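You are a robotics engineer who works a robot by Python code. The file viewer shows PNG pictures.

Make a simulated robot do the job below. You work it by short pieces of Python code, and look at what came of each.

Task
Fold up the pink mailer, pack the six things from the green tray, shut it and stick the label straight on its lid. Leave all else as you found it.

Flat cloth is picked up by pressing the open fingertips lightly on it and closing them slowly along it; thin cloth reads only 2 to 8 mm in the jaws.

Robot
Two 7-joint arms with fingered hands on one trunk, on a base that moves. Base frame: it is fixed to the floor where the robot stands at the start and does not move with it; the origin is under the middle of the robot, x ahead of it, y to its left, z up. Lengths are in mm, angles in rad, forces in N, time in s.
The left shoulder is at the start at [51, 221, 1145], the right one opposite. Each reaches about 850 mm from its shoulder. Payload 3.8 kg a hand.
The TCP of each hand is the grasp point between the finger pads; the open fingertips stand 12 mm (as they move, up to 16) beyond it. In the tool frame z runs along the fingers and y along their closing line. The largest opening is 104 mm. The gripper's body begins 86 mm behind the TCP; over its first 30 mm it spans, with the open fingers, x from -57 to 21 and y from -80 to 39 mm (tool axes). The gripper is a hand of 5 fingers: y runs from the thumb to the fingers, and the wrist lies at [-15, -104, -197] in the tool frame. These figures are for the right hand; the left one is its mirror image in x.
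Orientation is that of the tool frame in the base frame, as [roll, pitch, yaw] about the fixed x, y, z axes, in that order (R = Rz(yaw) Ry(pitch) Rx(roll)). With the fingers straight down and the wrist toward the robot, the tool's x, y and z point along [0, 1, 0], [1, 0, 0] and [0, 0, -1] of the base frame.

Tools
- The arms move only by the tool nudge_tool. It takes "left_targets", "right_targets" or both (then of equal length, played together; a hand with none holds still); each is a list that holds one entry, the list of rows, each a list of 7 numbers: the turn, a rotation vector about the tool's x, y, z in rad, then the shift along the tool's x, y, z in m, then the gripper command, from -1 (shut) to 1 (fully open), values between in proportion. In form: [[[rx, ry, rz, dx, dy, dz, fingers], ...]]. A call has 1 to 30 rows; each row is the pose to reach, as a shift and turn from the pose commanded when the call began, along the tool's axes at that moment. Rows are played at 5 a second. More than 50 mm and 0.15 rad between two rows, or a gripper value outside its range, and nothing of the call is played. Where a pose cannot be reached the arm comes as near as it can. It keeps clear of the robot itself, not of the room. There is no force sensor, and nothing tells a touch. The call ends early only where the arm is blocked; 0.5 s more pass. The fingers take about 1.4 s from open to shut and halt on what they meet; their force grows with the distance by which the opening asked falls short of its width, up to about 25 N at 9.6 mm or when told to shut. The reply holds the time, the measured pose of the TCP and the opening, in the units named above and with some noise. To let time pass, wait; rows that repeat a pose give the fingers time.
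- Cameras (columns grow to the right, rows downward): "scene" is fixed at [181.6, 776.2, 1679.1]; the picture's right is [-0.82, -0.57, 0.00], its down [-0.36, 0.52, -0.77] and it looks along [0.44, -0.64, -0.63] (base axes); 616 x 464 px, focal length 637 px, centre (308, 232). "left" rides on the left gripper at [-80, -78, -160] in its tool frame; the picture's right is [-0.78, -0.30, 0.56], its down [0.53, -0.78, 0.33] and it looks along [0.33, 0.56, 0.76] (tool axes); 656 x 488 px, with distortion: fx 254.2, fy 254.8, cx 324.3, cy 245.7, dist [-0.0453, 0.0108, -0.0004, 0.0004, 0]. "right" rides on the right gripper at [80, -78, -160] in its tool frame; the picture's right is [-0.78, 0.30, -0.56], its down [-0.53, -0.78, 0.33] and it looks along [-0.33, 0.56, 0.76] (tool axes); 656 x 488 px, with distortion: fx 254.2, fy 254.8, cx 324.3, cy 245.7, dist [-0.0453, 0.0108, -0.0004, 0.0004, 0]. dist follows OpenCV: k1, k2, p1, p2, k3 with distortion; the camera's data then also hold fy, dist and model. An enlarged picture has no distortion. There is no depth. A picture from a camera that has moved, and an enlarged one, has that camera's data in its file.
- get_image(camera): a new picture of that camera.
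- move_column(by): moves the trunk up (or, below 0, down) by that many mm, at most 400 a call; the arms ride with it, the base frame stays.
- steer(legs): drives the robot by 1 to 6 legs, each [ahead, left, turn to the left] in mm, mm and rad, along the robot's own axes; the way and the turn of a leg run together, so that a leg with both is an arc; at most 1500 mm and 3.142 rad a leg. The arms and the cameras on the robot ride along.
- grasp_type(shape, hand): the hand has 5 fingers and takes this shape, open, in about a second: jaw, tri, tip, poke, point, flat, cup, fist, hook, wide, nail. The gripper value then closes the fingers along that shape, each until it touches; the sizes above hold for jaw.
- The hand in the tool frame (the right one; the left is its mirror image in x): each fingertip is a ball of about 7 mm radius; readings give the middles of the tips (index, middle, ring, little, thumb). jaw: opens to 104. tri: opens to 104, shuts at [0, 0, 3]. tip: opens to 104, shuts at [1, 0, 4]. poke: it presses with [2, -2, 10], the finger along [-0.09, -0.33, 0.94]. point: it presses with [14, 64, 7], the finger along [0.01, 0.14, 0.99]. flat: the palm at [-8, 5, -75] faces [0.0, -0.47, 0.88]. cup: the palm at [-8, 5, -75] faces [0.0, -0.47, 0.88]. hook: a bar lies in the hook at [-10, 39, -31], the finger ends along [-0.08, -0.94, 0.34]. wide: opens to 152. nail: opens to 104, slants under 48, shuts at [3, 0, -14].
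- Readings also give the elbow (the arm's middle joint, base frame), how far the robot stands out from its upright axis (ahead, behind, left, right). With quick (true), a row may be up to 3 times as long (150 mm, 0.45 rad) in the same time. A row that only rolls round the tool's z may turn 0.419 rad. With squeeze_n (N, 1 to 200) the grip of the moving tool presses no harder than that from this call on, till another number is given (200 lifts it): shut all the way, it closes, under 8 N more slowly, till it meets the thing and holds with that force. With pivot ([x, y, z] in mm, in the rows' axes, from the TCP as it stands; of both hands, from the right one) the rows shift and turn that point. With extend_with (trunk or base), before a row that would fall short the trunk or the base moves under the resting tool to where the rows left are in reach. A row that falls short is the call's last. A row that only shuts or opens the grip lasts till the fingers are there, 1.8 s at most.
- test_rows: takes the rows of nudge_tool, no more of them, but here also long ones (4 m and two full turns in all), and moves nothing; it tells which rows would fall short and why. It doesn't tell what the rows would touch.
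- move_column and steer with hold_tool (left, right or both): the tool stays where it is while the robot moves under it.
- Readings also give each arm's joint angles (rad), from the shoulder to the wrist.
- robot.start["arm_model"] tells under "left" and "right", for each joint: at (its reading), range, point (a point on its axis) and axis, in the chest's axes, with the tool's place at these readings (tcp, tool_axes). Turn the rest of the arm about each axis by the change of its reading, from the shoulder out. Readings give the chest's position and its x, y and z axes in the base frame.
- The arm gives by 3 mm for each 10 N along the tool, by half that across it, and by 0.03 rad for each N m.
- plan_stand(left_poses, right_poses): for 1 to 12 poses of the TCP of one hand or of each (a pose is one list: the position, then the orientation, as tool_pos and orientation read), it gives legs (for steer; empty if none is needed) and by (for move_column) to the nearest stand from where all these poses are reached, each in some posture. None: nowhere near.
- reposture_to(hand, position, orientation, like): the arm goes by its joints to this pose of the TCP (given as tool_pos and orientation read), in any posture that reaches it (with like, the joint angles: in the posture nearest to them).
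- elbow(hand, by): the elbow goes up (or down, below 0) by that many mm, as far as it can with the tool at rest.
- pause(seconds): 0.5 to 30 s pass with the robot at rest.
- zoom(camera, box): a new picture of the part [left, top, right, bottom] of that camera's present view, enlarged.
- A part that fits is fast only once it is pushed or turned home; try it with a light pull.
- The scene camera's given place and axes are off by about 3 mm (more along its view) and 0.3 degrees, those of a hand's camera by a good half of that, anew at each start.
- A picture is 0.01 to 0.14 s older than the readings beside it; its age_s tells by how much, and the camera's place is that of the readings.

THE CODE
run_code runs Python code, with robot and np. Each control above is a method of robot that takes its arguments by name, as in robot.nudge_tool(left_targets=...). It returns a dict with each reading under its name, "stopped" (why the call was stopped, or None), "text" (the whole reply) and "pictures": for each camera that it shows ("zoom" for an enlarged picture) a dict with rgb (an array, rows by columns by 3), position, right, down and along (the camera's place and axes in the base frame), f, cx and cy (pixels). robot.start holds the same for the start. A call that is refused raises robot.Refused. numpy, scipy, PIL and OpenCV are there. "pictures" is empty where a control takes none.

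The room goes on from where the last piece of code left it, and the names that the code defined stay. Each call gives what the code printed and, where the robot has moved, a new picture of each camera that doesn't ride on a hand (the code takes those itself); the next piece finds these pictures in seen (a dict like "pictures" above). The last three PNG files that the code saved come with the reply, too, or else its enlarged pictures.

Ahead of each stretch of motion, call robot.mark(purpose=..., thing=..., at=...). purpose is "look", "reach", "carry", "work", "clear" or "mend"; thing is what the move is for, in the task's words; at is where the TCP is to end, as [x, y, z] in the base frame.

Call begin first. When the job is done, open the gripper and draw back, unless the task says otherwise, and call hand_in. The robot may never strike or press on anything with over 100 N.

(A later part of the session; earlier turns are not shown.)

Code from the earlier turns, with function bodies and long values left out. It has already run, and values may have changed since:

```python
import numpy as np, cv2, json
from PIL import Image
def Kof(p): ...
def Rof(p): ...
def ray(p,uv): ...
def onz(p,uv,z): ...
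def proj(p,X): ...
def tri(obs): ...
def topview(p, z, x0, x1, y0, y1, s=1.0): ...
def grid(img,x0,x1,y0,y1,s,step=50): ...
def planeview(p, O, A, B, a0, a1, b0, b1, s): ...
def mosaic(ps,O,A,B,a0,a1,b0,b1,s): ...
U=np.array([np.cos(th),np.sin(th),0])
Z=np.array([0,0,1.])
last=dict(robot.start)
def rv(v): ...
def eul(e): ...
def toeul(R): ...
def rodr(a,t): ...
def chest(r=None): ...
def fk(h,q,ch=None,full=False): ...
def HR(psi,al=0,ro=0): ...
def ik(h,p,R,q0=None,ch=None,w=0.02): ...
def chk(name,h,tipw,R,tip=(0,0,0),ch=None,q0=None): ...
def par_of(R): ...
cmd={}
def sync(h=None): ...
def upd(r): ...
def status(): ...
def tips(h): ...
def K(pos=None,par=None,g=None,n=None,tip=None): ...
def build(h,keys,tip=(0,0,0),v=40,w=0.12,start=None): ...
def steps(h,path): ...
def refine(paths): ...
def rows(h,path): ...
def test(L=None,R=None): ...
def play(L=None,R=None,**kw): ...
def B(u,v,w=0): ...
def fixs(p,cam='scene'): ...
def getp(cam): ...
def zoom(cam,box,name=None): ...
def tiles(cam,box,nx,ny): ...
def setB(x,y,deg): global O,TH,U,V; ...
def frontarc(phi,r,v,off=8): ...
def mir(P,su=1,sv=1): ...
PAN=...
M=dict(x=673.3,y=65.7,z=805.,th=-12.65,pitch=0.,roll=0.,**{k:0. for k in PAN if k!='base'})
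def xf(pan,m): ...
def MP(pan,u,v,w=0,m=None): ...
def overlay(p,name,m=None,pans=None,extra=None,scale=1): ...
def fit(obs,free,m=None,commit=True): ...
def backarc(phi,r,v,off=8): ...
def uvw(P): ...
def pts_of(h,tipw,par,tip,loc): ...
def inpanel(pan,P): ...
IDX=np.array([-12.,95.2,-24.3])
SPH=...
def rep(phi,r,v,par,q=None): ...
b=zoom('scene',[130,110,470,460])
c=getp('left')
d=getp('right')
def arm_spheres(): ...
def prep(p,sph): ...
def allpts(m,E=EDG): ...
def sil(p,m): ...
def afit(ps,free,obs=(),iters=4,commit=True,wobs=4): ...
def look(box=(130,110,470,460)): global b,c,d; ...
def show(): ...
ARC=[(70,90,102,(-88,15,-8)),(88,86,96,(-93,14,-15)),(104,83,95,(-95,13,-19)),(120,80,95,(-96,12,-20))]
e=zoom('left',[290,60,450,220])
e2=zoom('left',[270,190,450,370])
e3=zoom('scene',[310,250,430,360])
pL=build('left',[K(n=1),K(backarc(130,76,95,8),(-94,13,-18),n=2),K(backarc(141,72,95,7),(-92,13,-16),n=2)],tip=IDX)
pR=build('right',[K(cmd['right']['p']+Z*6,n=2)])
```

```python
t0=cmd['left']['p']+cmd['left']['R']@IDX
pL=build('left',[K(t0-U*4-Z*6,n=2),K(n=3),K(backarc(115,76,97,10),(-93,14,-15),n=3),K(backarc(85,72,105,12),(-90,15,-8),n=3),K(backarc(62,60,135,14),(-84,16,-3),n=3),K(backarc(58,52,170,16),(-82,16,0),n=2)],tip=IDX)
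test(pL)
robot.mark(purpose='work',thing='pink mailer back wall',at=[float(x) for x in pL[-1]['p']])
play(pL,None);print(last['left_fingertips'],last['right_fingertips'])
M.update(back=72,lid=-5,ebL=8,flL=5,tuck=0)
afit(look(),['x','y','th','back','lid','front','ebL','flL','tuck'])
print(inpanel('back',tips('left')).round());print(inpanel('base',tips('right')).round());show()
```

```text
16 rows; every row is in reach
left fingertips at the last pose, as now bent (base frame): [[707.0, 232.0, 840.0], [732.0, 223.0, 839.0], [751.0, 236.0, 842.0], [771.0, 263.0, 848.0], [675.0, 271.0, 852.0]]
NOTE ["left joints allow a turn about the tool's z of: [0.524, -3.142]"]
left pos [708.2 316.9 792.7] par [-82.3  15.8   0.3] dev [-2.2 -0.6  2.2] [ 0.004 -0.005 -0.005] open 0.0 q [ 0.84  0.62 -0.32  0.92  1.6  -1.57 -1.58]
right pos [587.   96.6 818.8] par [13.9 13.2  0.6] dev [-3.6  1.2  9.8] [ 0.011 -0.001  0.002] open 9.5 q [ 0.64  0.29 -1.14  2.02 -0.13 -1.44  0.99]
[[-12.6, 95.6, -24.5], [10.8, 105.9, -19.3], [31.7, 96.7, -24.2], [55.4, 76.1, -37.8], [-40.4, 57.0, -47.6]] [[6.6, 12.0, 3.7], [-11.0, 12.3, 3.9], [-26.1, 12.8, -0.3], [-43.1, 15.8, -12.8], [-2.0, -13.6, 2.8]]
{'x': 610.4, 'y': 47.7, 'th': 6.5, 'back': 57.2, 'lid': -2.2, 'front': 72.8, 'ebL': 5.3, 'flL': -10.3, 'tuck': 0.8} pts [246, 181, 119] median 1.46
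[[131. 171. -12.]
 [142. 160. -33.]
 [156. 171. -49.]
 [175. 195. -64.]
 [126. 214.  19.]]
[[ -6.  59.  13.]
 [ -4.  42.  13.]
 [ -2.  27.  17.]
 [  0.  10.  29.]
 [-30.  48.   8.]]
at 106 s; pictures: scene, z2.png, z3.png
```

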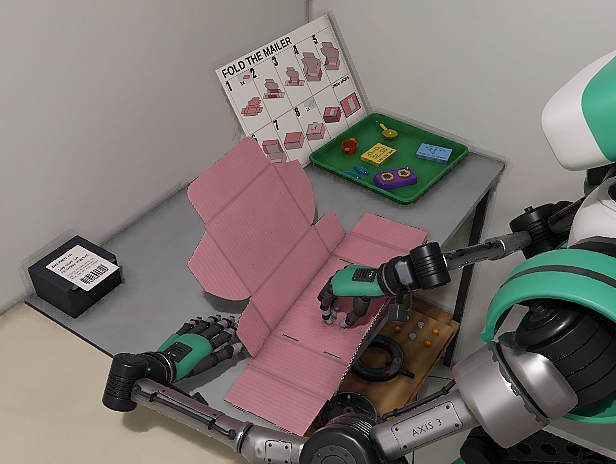

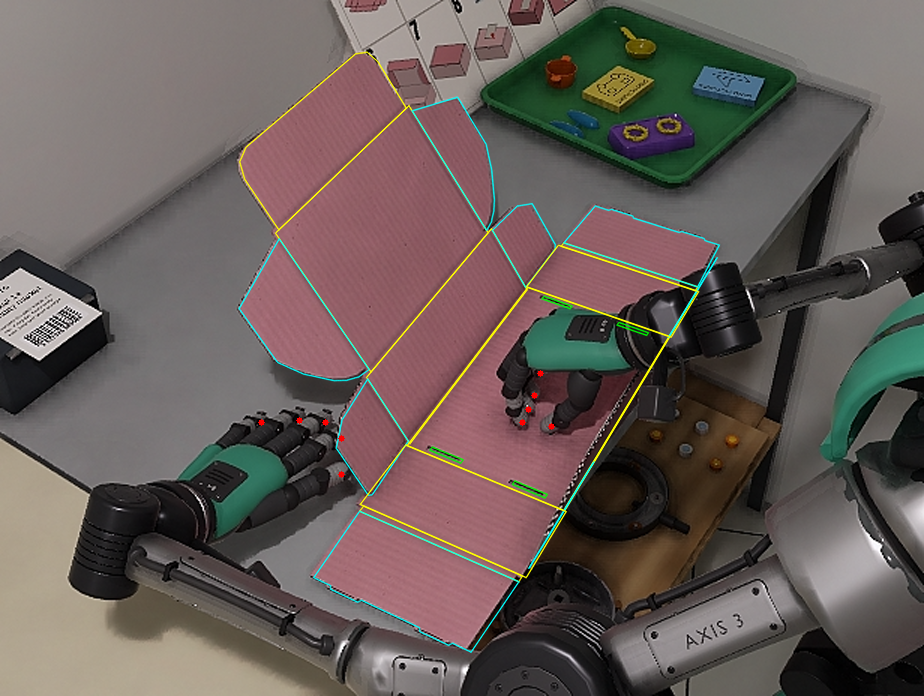

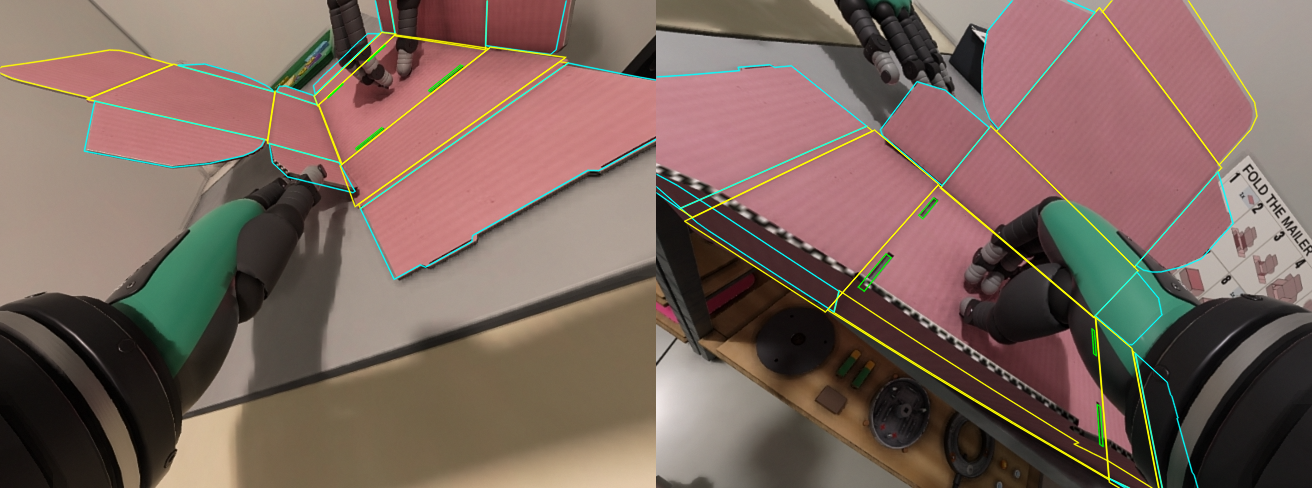

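```python
FTL=np.array([10.8,105.9,-19.3])
hd=lambda a:TH+a
pL=build('left',[K(B(95,158,42),(hd(-85),16,0),n=3),K(B(68,140,45),(hd(-76),15,0),n=2),K(B(58,110,46),(hd(-68),14,0),n=2),K(n=1)],tip=FTL)
pR=build('right',[K(cmd['right']['p']+Z*1.0,n=1)])
test(pL)
robot.mark(purpose='work',thing='pink mailer back-left ear',at=[float(x) for x in pL[-1]['p']])
play(pL,None);print(last['left_fingertips'])
M.update(back=62,ebL=108)
afit(look(),['x','y','th','back','lid','ebL'])
print(inpanel('ebL',tips('left')).round());show()
```

```text
8 rows; every row is in reach
left fingertips at the last pose, as now bent (base frame): [[627.0, 162.0, 854.0], [653.0, 164.0, 851.0], [667.0, 182.0, 854.0], [676.0, 214.0, 862.0], [582.0, 187.0, 867.0]]
NOTE ["left joints allow a turn about the tool's z of: [2.793, -2.618]"]
left pos [596.9 246.1 808.5] par [-61.6  14.3   0.5] dev [-2.6  1.5  1.8] [-0.001 -0.01  -0.001] open 95.8 q [ 0.08  0.82 -0.04  1.94  1.48 -1.1  -0.9 ]
right pos [587.9  95.9 819. ] par [13.8 13.2  0.5] dev [-2.7  0.5 10. ] [ 0.01  -0.001  0.001] open 11.1 q [ 0.64  0.3  -1.14  2.02 -0.13 -1.44  0.99]
[[-12.6, 95.6, -24.5], [12.0, 105.0, -18.8], [31.7, 96.7, -24.2], [55.4, 76.1, -37.8], [-40.4, 57.0, -47.6]]
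{'x': 610.5, 'y': 49.1, 'th': 6.4, 'back': 62.7, 'lid': -3.5, 'ebL': 114.5} pts [223, 128, 108] median 1.14
[[102. 185. -22.]
 [112. 163. -11.]
 [121. 146. -21.]
 [135. 126. -46.]
 [ 94. 212. -67.]]
at 108 s; pictures: scene, z2.png, z3.png
```

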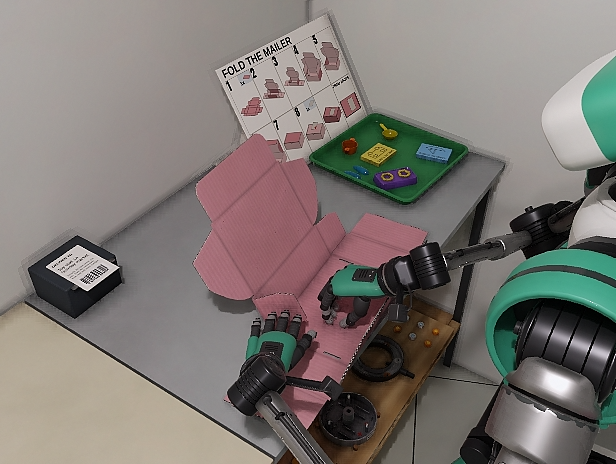

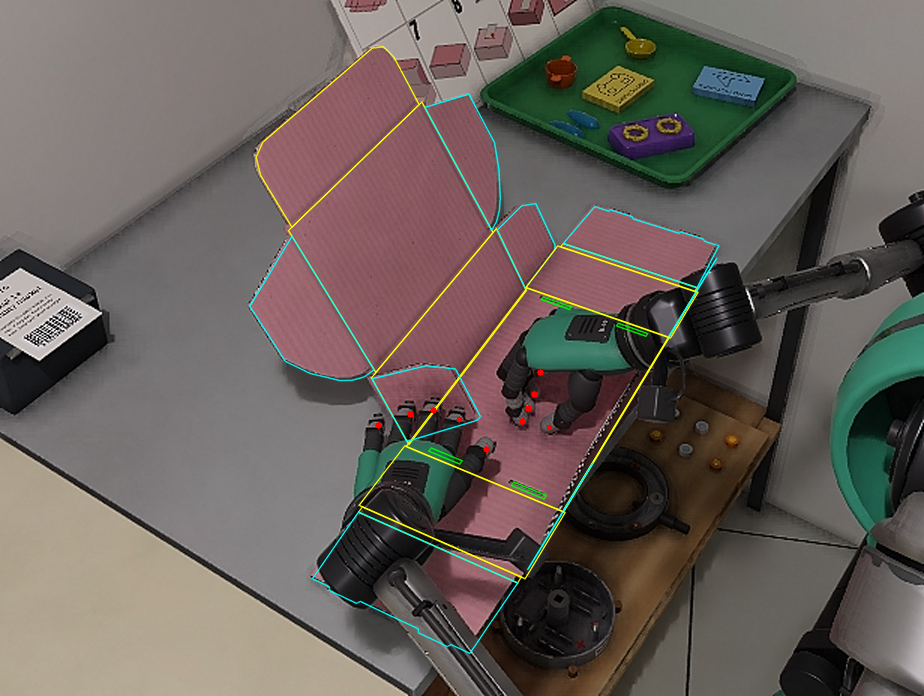

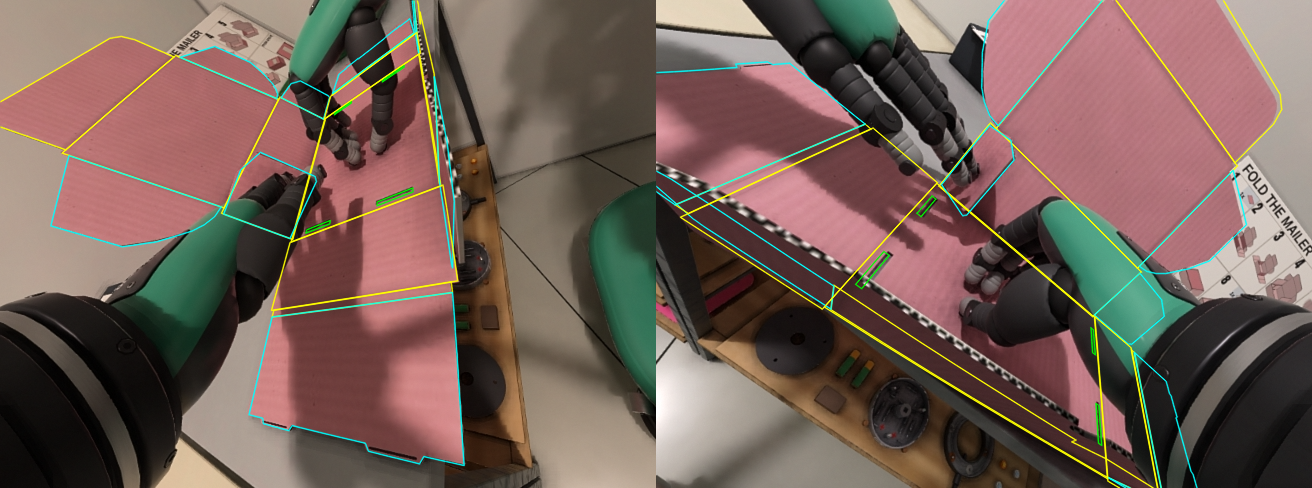

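```python
pL=build('left',[K(B(40,175,50),(hd(-68),14,0),n=3),K(B(-30,222,50),(hd(-66),15,0),n=3),K(B(-112,220,46),(hd(-63),16,0),n=3),K(B(-128,180,43),(hd(-62),16,0),n=2),K(B(-88,170,43),(hd(-68),16,0),n=2),K(B(-60,152,44),(hd(-77),15,0),n=2),K(B(-46,130,45),(hd(-86),14,0),n=2),K(B(-45,112,45),(hd(-90),14,0),n=2),K(n=1)],tip=FTL)
test(pL)
robot.mark(purpose='work',thing='pink mailer front-left ear',at=[float(x) for x in pL[-1]['p']])
play(pL,None);print(last['left_fingertips'])
M.update(back=60,ebL=55,efL=112,front=75)
afit(look(),['x','y','th','back','lid','ebL','efL','front'])
print(inpanel('efL',tips('left')).round());show()
```

```text
20 rows; every row is in reach
left fingertips at the last pose, as now bent (base frame): [[526.0, 164.0, 852.0], [550.0, 156.0, 850.0], [570.0, 168.0, 853.0], [590.0, 194.0, 861.0], [494.0, 204.0, 865.0]]
NOTE ["left joints allow a turn about the tool's z of: [2.443, -2.793]"]
left pos [528.5 250.2 804.6] par [-83.6  14.1   0.2] dev [-3.  -1.4 -1.1] [-0.001 -0.004 -0.001] open 95.8 q [ 0.01  0.85  0.02  1.94  1.68 -1.36 -1.24]
right pos [588.2  95.8 819.2] par [13.8 13.2  0.5] dev [-2.4  0.4 10.2] [ 0.01  -0.001  0.001] open 10.6 q [ 0.64  0.3  -1.14  2.02 -0.13 -1.43  0.99]
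[[-12.6, 95.6, -24.5], [11.5, 106.2, -19.4], [31.8, 98.2, -23.9], [55.4, 76.1, -37.8], [-40.4, 57.0, -47.6]]
{'x': 608.4, 'y': 47.9, 'th': 6.1, 'back': 57.0, 'lid': -1.9, 'ebL': 59.9, 'efL': 109.8, 'front': 73.1} pts [211, 159, 85] median 1.51
[[-122.  140.  -11.]
 [-113.  165.   -8.]
 [-109.  181.  -23.]
 [-110.  196.  -55.]
 [-143.  104.  -44.]]
at 112 s; pictures: scene, z2.png, z3.png
```

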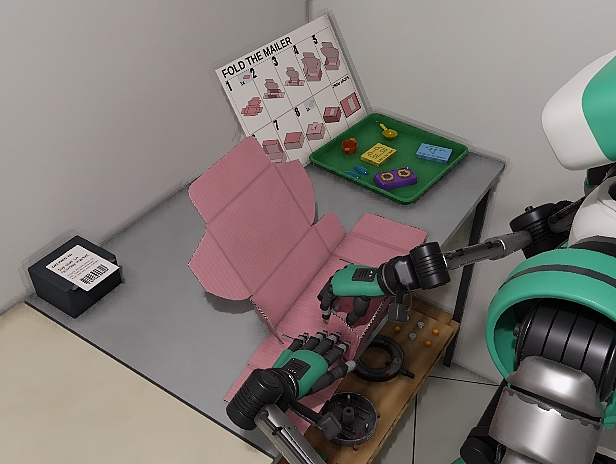

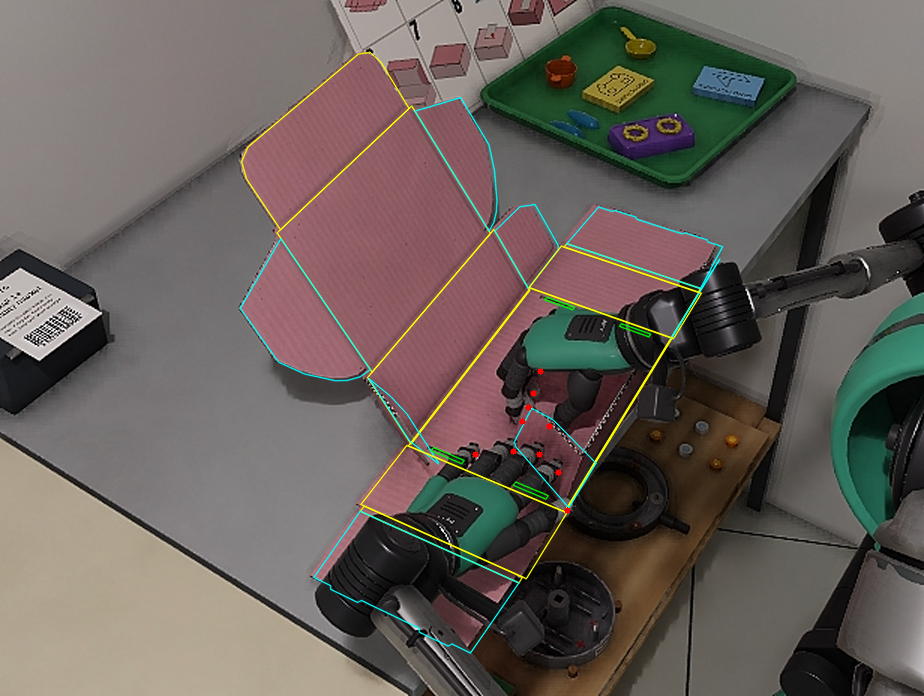

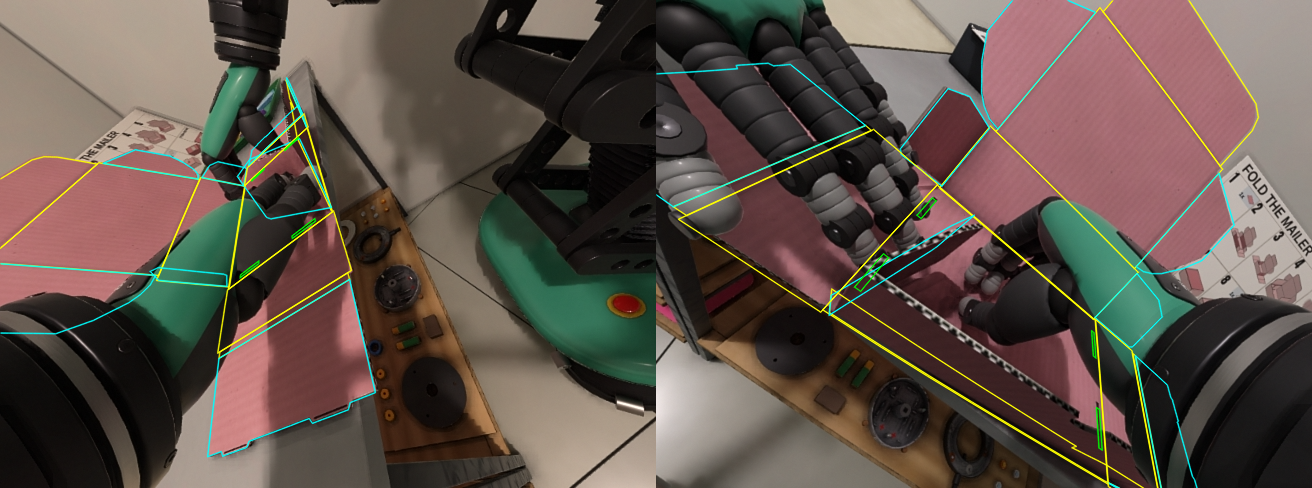

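```python
M.update(x=610,y=48.5,th=6.4);setB(M['x'],M['y'],M['th'])
print(B(-74,255),B(-74,280),B(-77,207))
pL=build('left',[K(B(-62,190,48),(hd(-76),17,0),n=4),K(B(-112,248,34),(-45,24,0),n=4),K((478,292,790),(-36,28,0),n=3),K((507,288,787),(-35,28,0),n=2)],tip=FTL)
r0=uvw(cmd['right']['p'])
pR=build('right',[K(n=3),K(B(r0[0],r0[1]-2,24),n=2),K(B(-15,-26,25),n=3),K(B(-15,-28,3),n=3)])
test(pL,pR)
robot.mark(purpose='reach',thing='pink mailer left side wall',at=[float(x) for x in pL[-1]['p']])
play(pL,pR);print(tips('left').round())
M.update(efL=58)
afit(look(),['x','y','th','back','lid','ebL','efL','front'])
print(uvw(tips('left')).round(),uvw(tips('right')).round());show()
```

```text
[508.037 293.662 805.   ] [505.25  318.506 805.   ] [510.406 245.627 805.   ]
13 rows; every row is in reach
left fingertips at the last pose, as now bent (base frame): [[482.0, 276.0, 787.0], [504.0, 289.0, 788.0], [509.0, 311.0, 788.0], [502.0, 345.0, 789.0], [429.0, 279.0, 789.0]]
right fingertips at the last pose, as now bent (base frame): [[607.0, 27.0, 808.0], [611.0, 11.0, 808.0], [615.0, -5.0, 812.0], [618.0, -19.0, 825.0], [585.0, 16.0, 804.0]]
NOTE ["left joints allow a turn about the tool's z of: [3.491, -1.047]", "right joints allow a turn about the tool's z of: [1.396, -4.363]"]
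left pos [429.4 327.5 721.4] par [-35.2  28.3   0.2] dev [-2.2 -0.1  1.2] [-0.    -0.007 -0.003] open 95.8 q [-0.75  0.22  0.53  2.06  1.77 -0.92 -1.56]
right pos [593.3  19.5 816.4] par [13.8 13.2  0.2] dev [-4.9  0.5  8.4] [ 0.005 -0.003  0.001] open 12.5 q [ 0.59  0.54 -1.03  2.17 -0.03 -1.34  0.96]
[[481. 275. 788.]
 [505. 288. 789.]
 [509. 310. 789.]
 [501. 344. 791.]
 [429. 278. 790.]]
{'x': 612.0, 'y': 48.4, 'th': 6.5, 'back': 59.9, 'lid': -4.4, 'ebL': 62.2, 'efL': 64.3, 'front': 73.9} pts [296, 195, 101] median 1.63
[[-104.  240.  -17.]
 [ -79.  250.  -16.]
 [ -73.  272.  -16.]
 [ -77.  307.  -14.]
 [-156.  249.  -15.]] [[-10. -18.  11.]
 [ -8. -36.  10.]
 [ -6. -51.  15.]
 [ -4. -68.  27.]
 [-32. -29.   6.]]
at 115 s; pictures: scene, z2.png, z3.png
```

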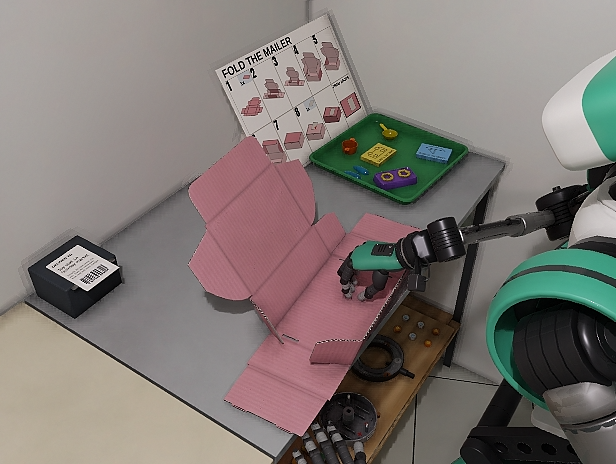

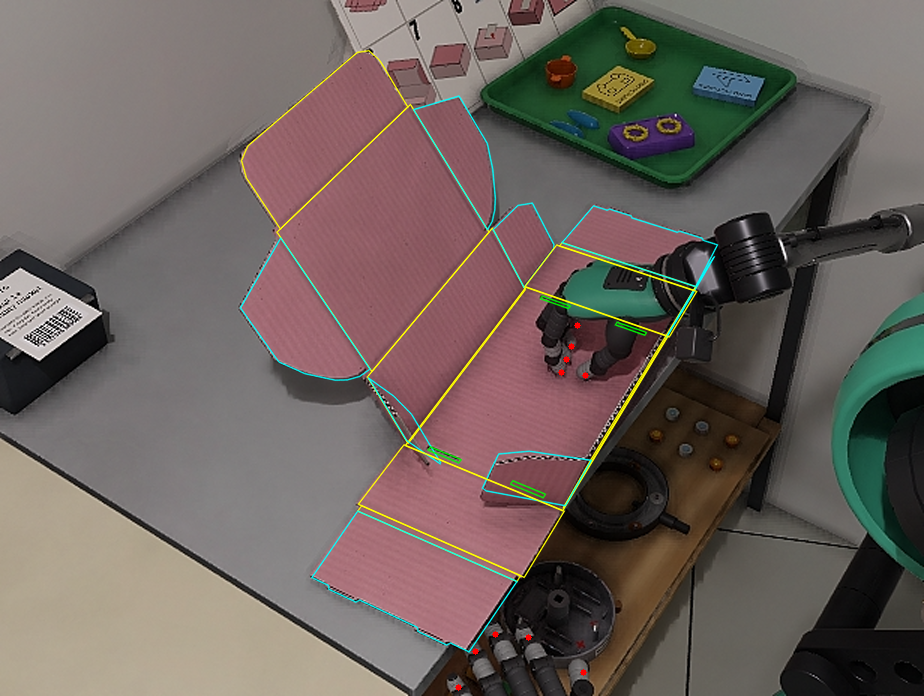

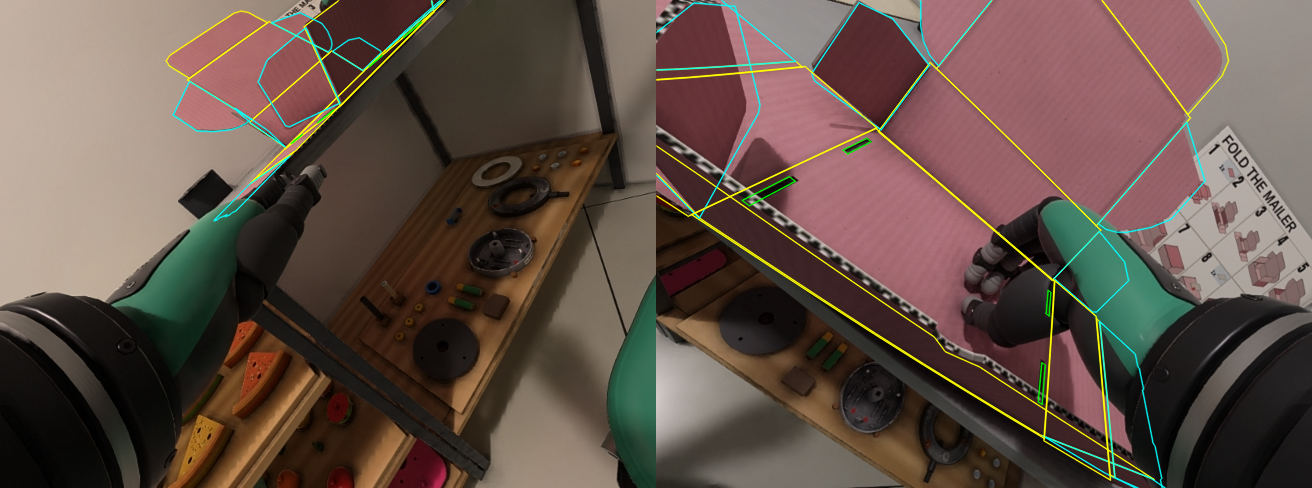

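```python
print(M)
status()
```

```text
{'x': 612.0461468567381, 'y': 48.44570255503885, 'z': 805, 'th': 6.502444570790956, 'pitch': 0, 'roll': 0, 'front': 73.9038845720086, 'back': 59.881121364465116, 'lid': -4.4094025405134545, 'tuck': 0.7683969653388658, 'efL': 64.30058661844487, 'ebL': 62.218023608278656, 'flL': -10.329639426489123, 'oL': 0.17722505236577493, 'sL': 0.0, 'iL': 0.0, 'efR': 0.0, 'ebR': 0.0, 'flR': 0.0, 'oR': 0.0, 'sR': 0.0, 'iR': 0.0}
left pos [429.4 327.5 721.4] par [-35.2  28.3   0.2] dev [-2.2 -0.1  1.2] [-0.    -0.007 -0.003] open 95.8 q [-0.75  0.22  0.53  2.06  1.77 -0.92 -1.56]
right pos [593.3  19.5 816.4] par [13.8 13.2  0.2] dev [-4.9  0.5  8.4] [ 0.005 -0.003  0.001] open 12.5 q [ 0.59  0.54 -1.03  2.17 -0.03 -1.34  0.96]
at 115 s; pictures: none, as the robot has not moved
```

```python
print(PAN); print(SPH)
ps=look();show()
Image.fromarray(getp('scene')['rgb']).resize((1232,928)).save('z1.png')
```

```text
{'base': (None, None, None, [(-79, -123.5), (-79, 123.5), (79, 123.5), (79, -123.5)]), 'front': ('base', (-79, 0), (0, 1), [(-79, -120), (-156.5, -120), (-156.5, -10), (-146, 0), (-156.5, 10), (-156.5, 120), (-79, 120)]), 'back': ('base', (79, 0), (0, -1), [(79, -120), (157, -120), (157, 120), (79, 120)]), 'lid': ('back', (157, 0), (0, -1), [(157, -112.5), (311, -112.5), (311, 112.5), (157, 112.5)]), 'tuck': ('lid', (311, 0), (0, -1), [(311, -107.5), (364, -107.5), (378, -101.5), (384, -87), (384, 87), (378, 101.5), (364, 107.5), (311, 107.5)]), 'efL': ('front', (0, 120), (1, 0), [(-82, 120), (-82, 191), (-85, 195), (-139, 195), (-151, 172), (-155, 120)]), 'ebL': ('back', (0, 120), (1, 0), [(82, 120), (82, 191), (85, 195), (139, 195), (151, 172), (155, 120)]), 'flL': ('lid', (0, 112.5), (1, 0), [(160, 112.5), (162, 125), (168, 137), (176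, 147), (200, 167), (224, 180.5), (282, 180.5), (305, 112.5)]), 'oL': ('base', (0, 123.5), (1, 0), [(-80.5, 123.5), (-80.5, 201), (80.5, 201), (80.5, 123.5)]), 'sL': ('oL', (0, 201), (1, 0), [(-77, 201), (-77, 207.5), (77, 207.5), (77, 201)]), 'iL': ('sL', (0, 207.5), (1, 0), [(-77, 207.5), (-73.5, 283.5), (-57, 283.5), (-55, 286.5), (-29, 286.5), (-27, 283.5), (27, 283.5), (29, 286.5), (55, 286.5), (57, 283.5), (73.5, 283.5), (77, 207.5)]), 'efR': ('front', (0, -120), (-1, 0), [(-82, -120), (-82, -191), (-85, -195), (-139, -195), (-151, -172), (-155, -120)]), 'ebR': ('back', (0, -120), (-1, 0), [(82, -120), (82, -191), (85, -195), (139, -195), (151, -172), (155, -120)]), 'flR': ('lid', (0, -112.5), (-1, 0), [(160, -112.5), (162, -125), (168, -137), (176, -147), (200, -167), (224, -180.5), (282, -180.5), (305, -112.5)]), 'oR': ('base', (0, -123.5), (-1, 0), [(-80.5, -123.5), (-80.5, -201), (80.5, -201), (80.5, -123.5)]), 'sR': ('oR', (0, -201), (-1, 0), [(-77, -201), (-77, -207.5), (77, -207.5), (77, -201)]), 'iR': ('sR', (0, -207.5), (-1, 0), [(-77, -207.5), (-73.5, -283.5), (-57, -283.5), (-55, -286.5), (-29, -286.5), (-27, -283.5), (27, -283.5), (29, -286.5), (55, -286.5), (57, -283.5), (73.5, -283.5), (77, -207.5)])}
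[[ -12.    95.   -24.     7.5]
 [   9.   106.   -19.     7.5]
 [  32.    98.   -24.     7.5]
 [  55.    76.   -38.     7.5]
 [ -40.    56.5  -46.4    8. ]
 [ -41.    33.   -57.    11. ]
 [ -38.     0.   -74.    15. ]
 [ -25.   -30.   -92.    18. ]
 [ -11.    56.   -50.    10. ]
 [ -10.    17.   -74.    13. ]
 [ -80.   -78.  -160.    28. ]]
at 115 s; pictures: z2.png, z3.png, z1.png
```

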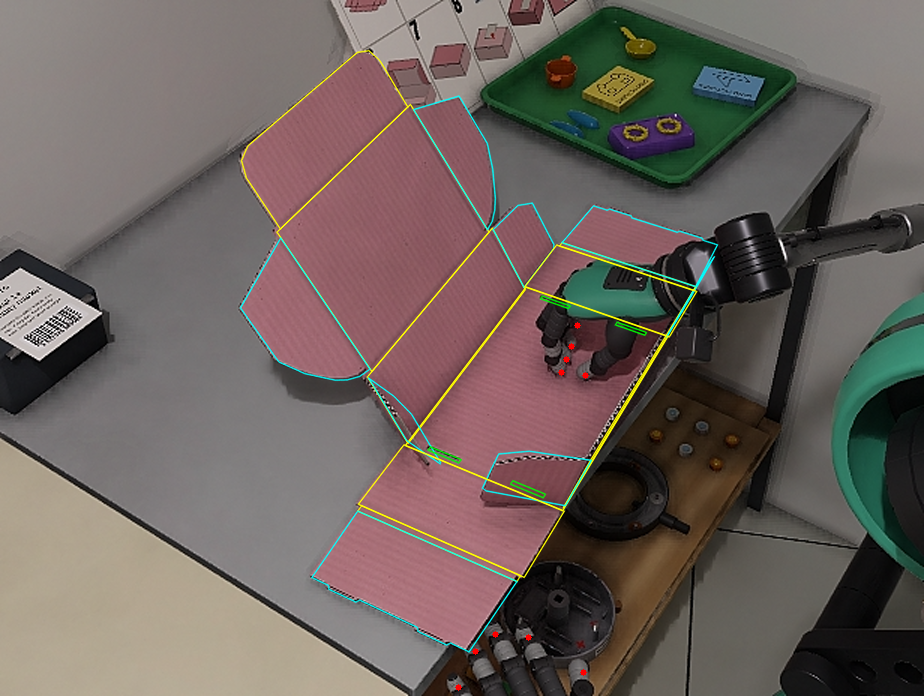

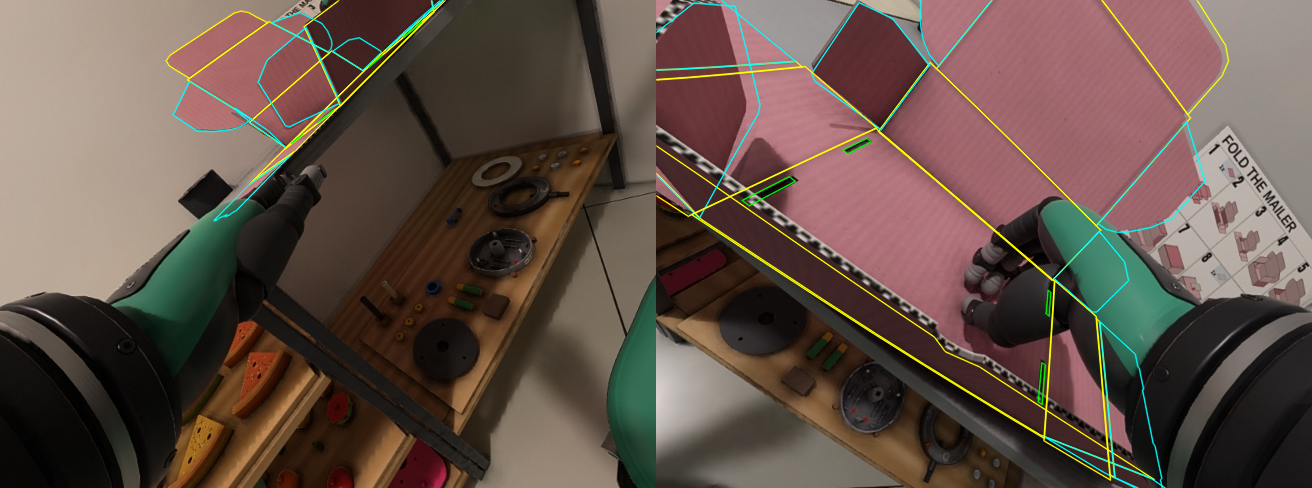

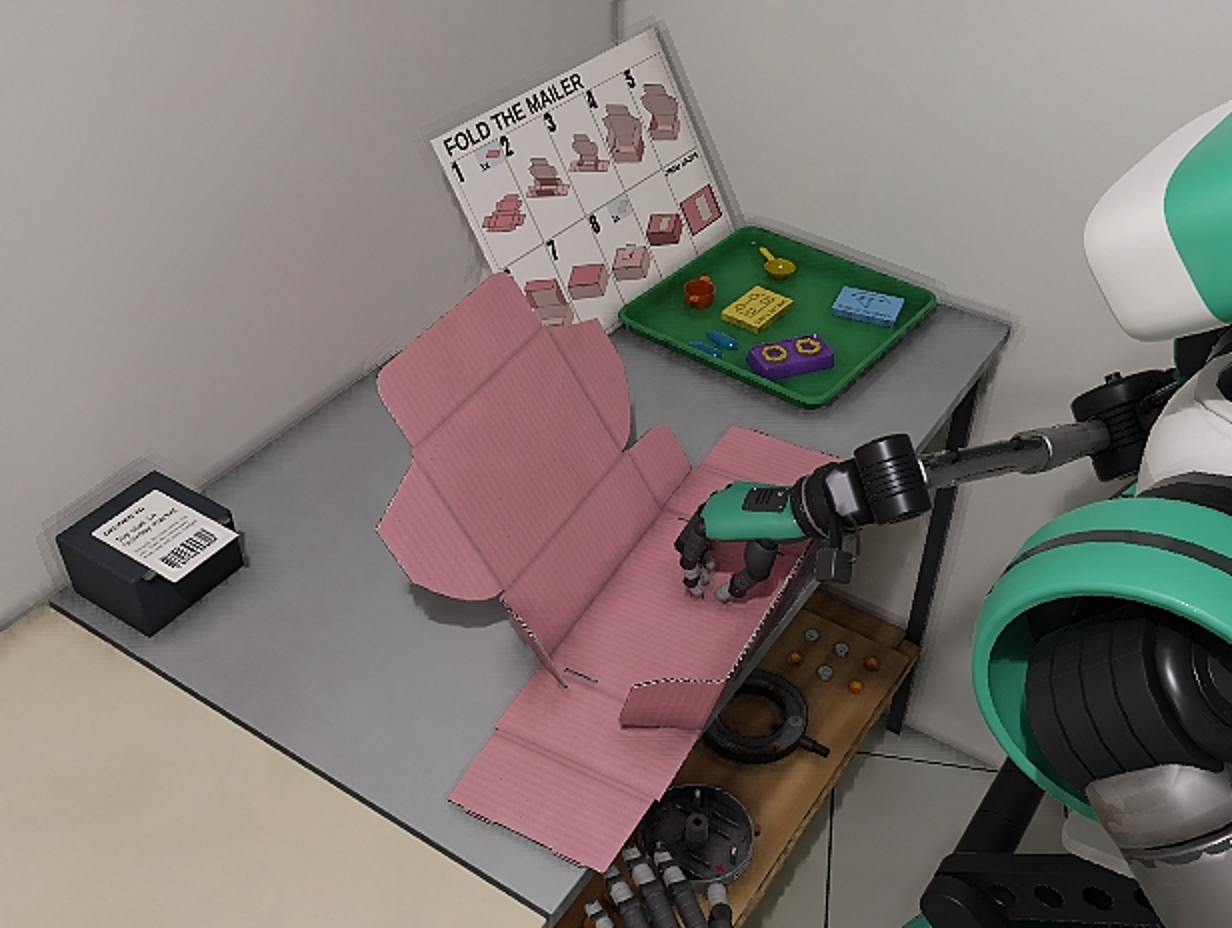

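```python
setB(612,48.4,6.5)
keys=[K((511,288,797),n=2),K((511.5,288,813),n=2),K(B(-62,249,25),(-38,28,0),n=2),K(B(-45,240,57),(-48,28,0)),K(B(-25,197,108),(-65,25,0))]
L=build('left',keys,tip=FTL)
test(L,None)
L2=build('left',keys+[K(B(-10,132.5,130.5),(-80,20,0)),K(B(-5,99,135),(-82,15,0)),K(B(-5,74,117),(-83,10,0)),K(B(-5,62,89),(-83,10,0))],tip=FTL)
test(L2,None)
q=None
for i in range(0,len(L2),3):
    q=chk(str(i),'left',L2[i]['p'],L2[i]['R'],q0=q)
```

```text
11 rows; every row is in reach
left fingertips at the last pose, as now bent (base frame): [[536.0, 242.0, 914.0], [562.0, 242.0, 914.0], [577.0, 259.0, 915.0], [587.0, 291.0, 917.0], [492.0, 271.0, 918.0]]
17 rows; every row is in reach
left fingertips at the last pose, as now bent (base frame): [[573.0, 117.0, 897.0], [597.0, 110.0, 895.0], [617.0, 121.0, 898.0], [637.0, 147.0, 907.0], [540.0, 156.0, 913.0]]
0                      err   0.0  0.00 q [-0.74  0.24  0.53  2.07  1.75 -0.91 -1.52] elbow [ -0. 329. 948.] wrist [291. 446. 850.]
3                      err   0.0  0.00 q [-0.77  0.25  0.56  2.14  1.74 -0.91 -1.46] elbow [ -5. 333. 954.] wrist [293. 446. 871.]
6                      err   0.0  0.00 q [-0.69  0.4   0.59  2.12  1.79 -1.   -1.37] elbow [ 23. 375. 951.] wrist [334. 471. 903.]
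9                      err   0.0  0.00 q [-0.48  0.71  0.55  2.04  1.89 -1.19 -1.27] elbow [ 98. 447. 958.] wrist [424. 490. 965.]
12                     err   0.0  0.00 q [-0.05  0.91  0.23  1.92  1.9  -1.35 -1.2 ] elbow [195. 480. 969.] wrist [ 521.  459. 1015.]
15                     err   0.0  0.00 q [ 0.4   0.89 -0.2   1.95  1.66 -1.42 -0.95] elbow [277. 470. 972.] wrist [ 574.  358. 1061.]
at 115 s; pictures: scene
```

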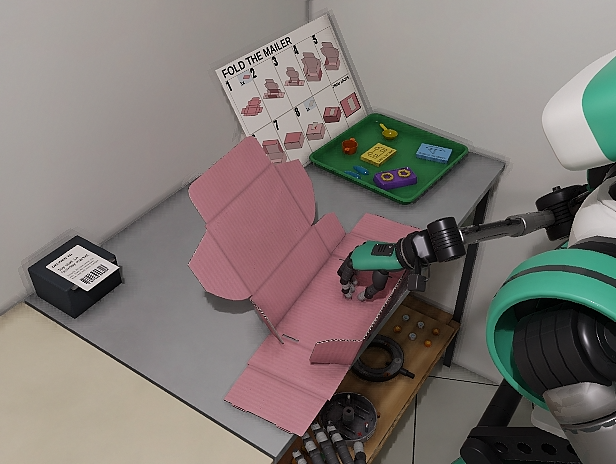

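```python
robot.mark(purpose='work',thing='pink mailer: left side wall',at=[float(x) for x in L[-1]['p']])
play(L,None)
M.update(oL=58)
ps=look();show()
print(uvw(tips('left')).round())
```

```text
NOTE ["left joints allow a turn about the tool's z of: [2.443, -1.396]"]
left pos [514.7 317.2 848.5] par [-65.1  24.8   0.5] dev [-3.3  0.9 -2.3] [ 0.007 -0.006 -0.002] open 95.8 q [-0.41  0.81  0.5   2.02  1.92 -1.23 -1.25]
right pos [596.8  21.5 817.6] par [13.7 13.5  0.3] dev [-1.4  2.5  9.6] [ 0.007 -0.007 -0.001] open 12.7 q [ 0.59  0.54 -1.03  2.17 -0.03 -1.33  0.96]
[[-53. 201. 106.]
 [-29. 197. 105.]
 [-12. 213. 107.]
 [  3. 245. 110.]
 [-95. 235. 110.]]
at 119 s; pictures: scene, z2.png, z3.png
```

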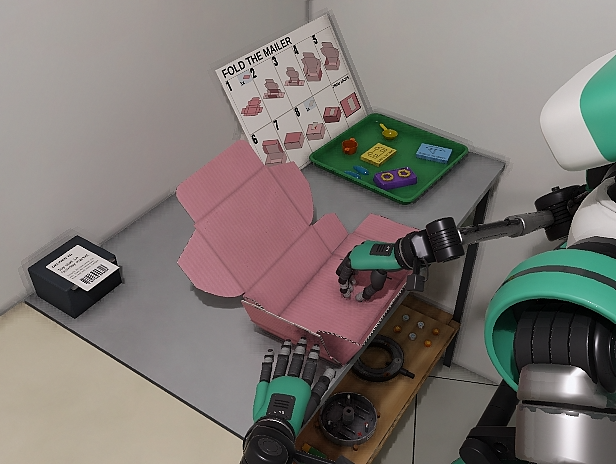

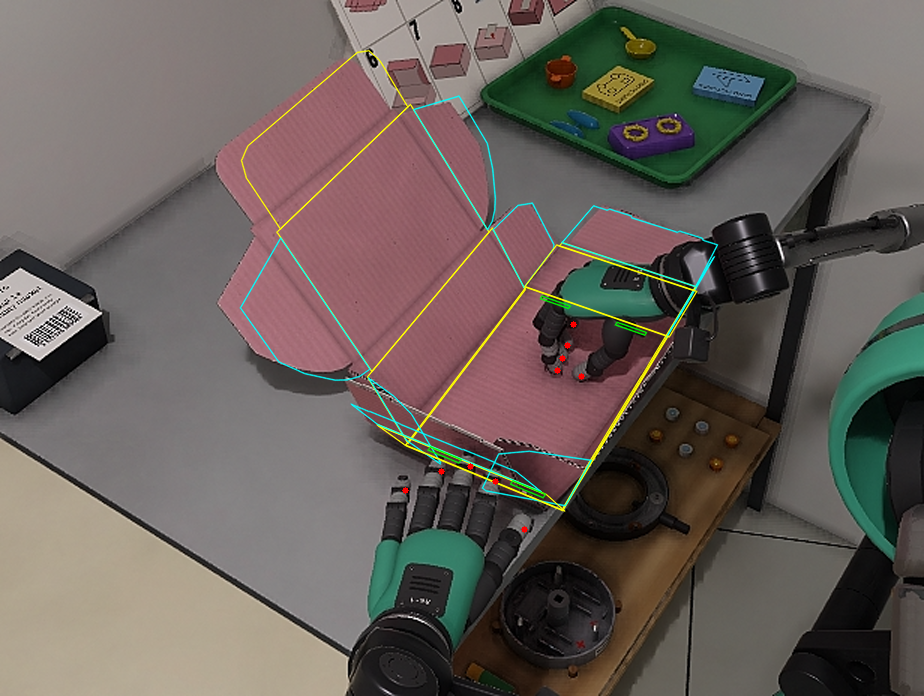

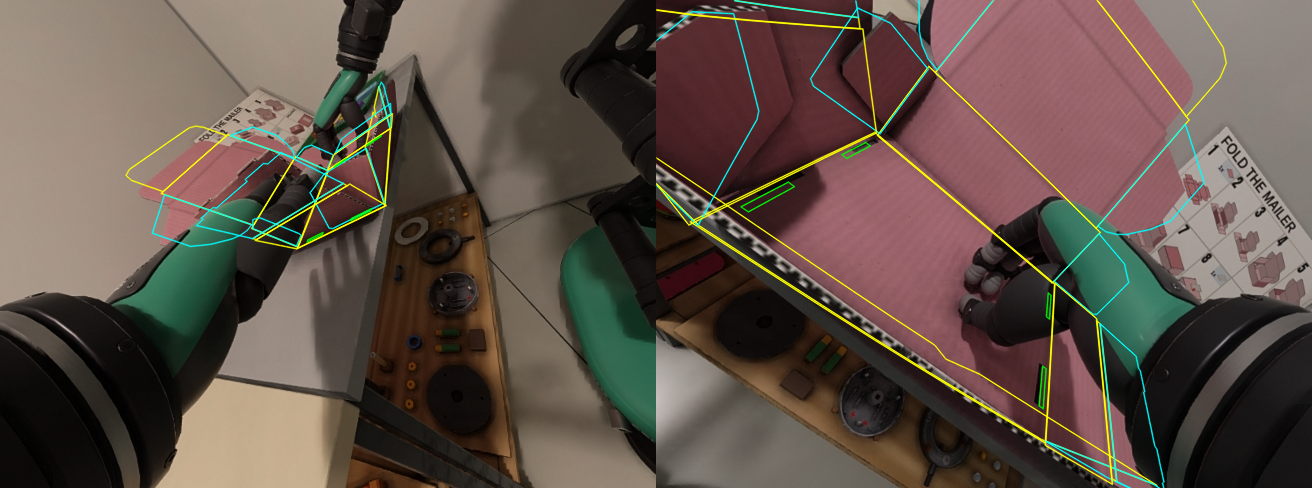

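```python
M.update(back=52,front=68,oL=58,sL=3,iL=3,ebL=65,efL=70)
afit([b,c,d],['x','y','th','roll','back','lid','front','oL','sL','flL'],iters=5)
show()
zoom('scene',(220,270,400,400),'z1.png');
```

```text
{'x': 613.1, 'y': 53.7, 'th': 3.0, 'roll': 0.1, 'back': 50.3, 'lid': -2.3, 'front': 67.3, 'oL': 57.5, 'sL': 9.2, 'flL': -6.1} pts [232, 134, 114] median 1.11
at 119 s; pictures: z2.png, z3.png, z1.png
```

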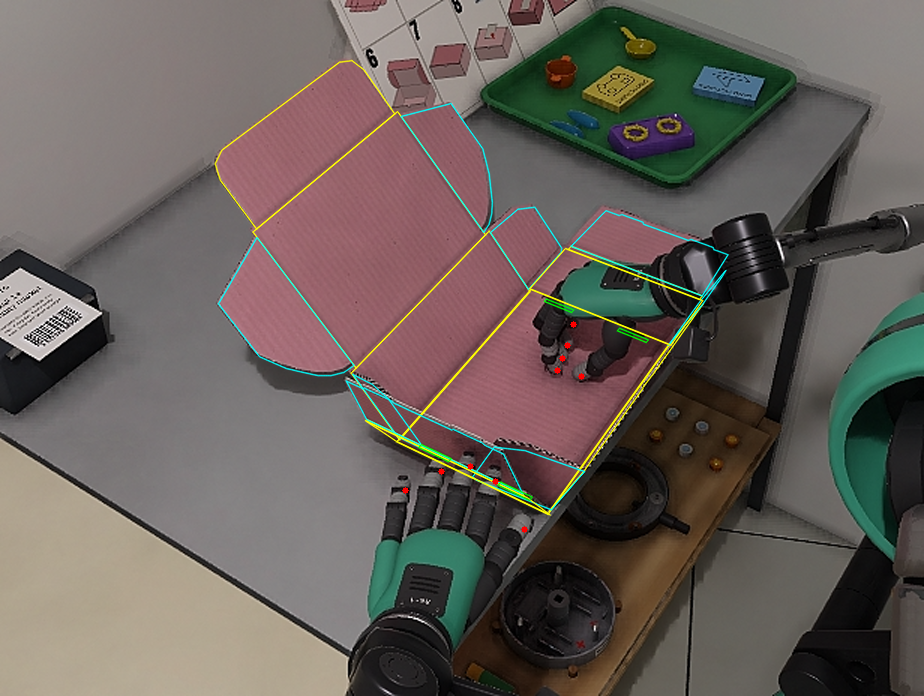

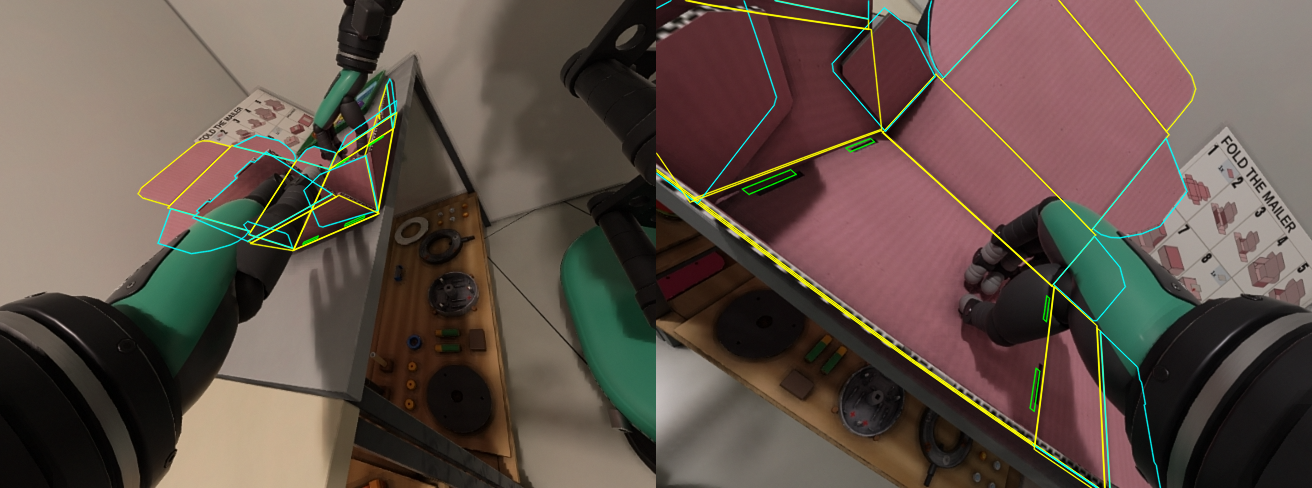

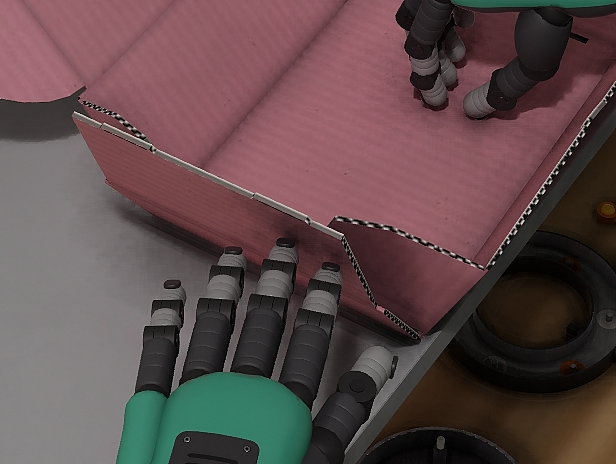

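```python
setB(612.5,52,3.5)
keys=[K(B(-12,165,131),(-77,22,0),n=2),K(B(-5,132,141),(-85,19,0),n=2),K(B(-4,105,140),(-86,16,0),n=2)]
L=build('left',keys,tip=FTL)
robot.mark(purpose='work',thing='pink mailer: left side wall',at=[float(x) for x in L[-1]['p']])
play(L,None)
M.update(oL=92,sL=10,iL=10,ebL=92,efL=92)
ps=look()
afit([b,c,d],['x','y','th','roll','back','lid','front','oL','sL'],iters=5)
show()
print(uvw(tips('left')).round())
zoom('scene',(220,240,400,375),'z1.png');
```

```text
NOTE ["left joints allow a turn about the tool's z of: [2.269, -3.491]"]
left pos [580.6 252.  897.8] par [-86.2  15.8   0.3] dev [-4.  -0.   0.5] [ 0.003 -0.006 -0.003] open 95.8 q [ 0.41  1.01 -0.2   1.84  1.9  -1.4  -1.14]
right pos [595.6  19.8 818.7] par [13.7 13.5  0.3] dev [-2.6  0.8 10.7] [ 0.007 -0.007 -0.001] open 12.0 q [ 0.59  0.54 -1.03  2.16 -0.03 -1.33  0.96]
{'x': 613.3, 'y': 51.8, 'th': 3.4, 'roll': -0.3, 'back': 49.0, 'lid': -4.1, 'front': 66.6, 'oL': 97.9, 'sL': 3.9} pts [185, 131, 71] median 1.42
[[-31. 116. 142.]
 [-10. 105. 148.]
 [ 11. 114. 143.]
 [ 35. 139. 150.]
 [-61. 160. 154.]]
at 120 s; pictures: scene, z2.png, z3.png, z1.png
```

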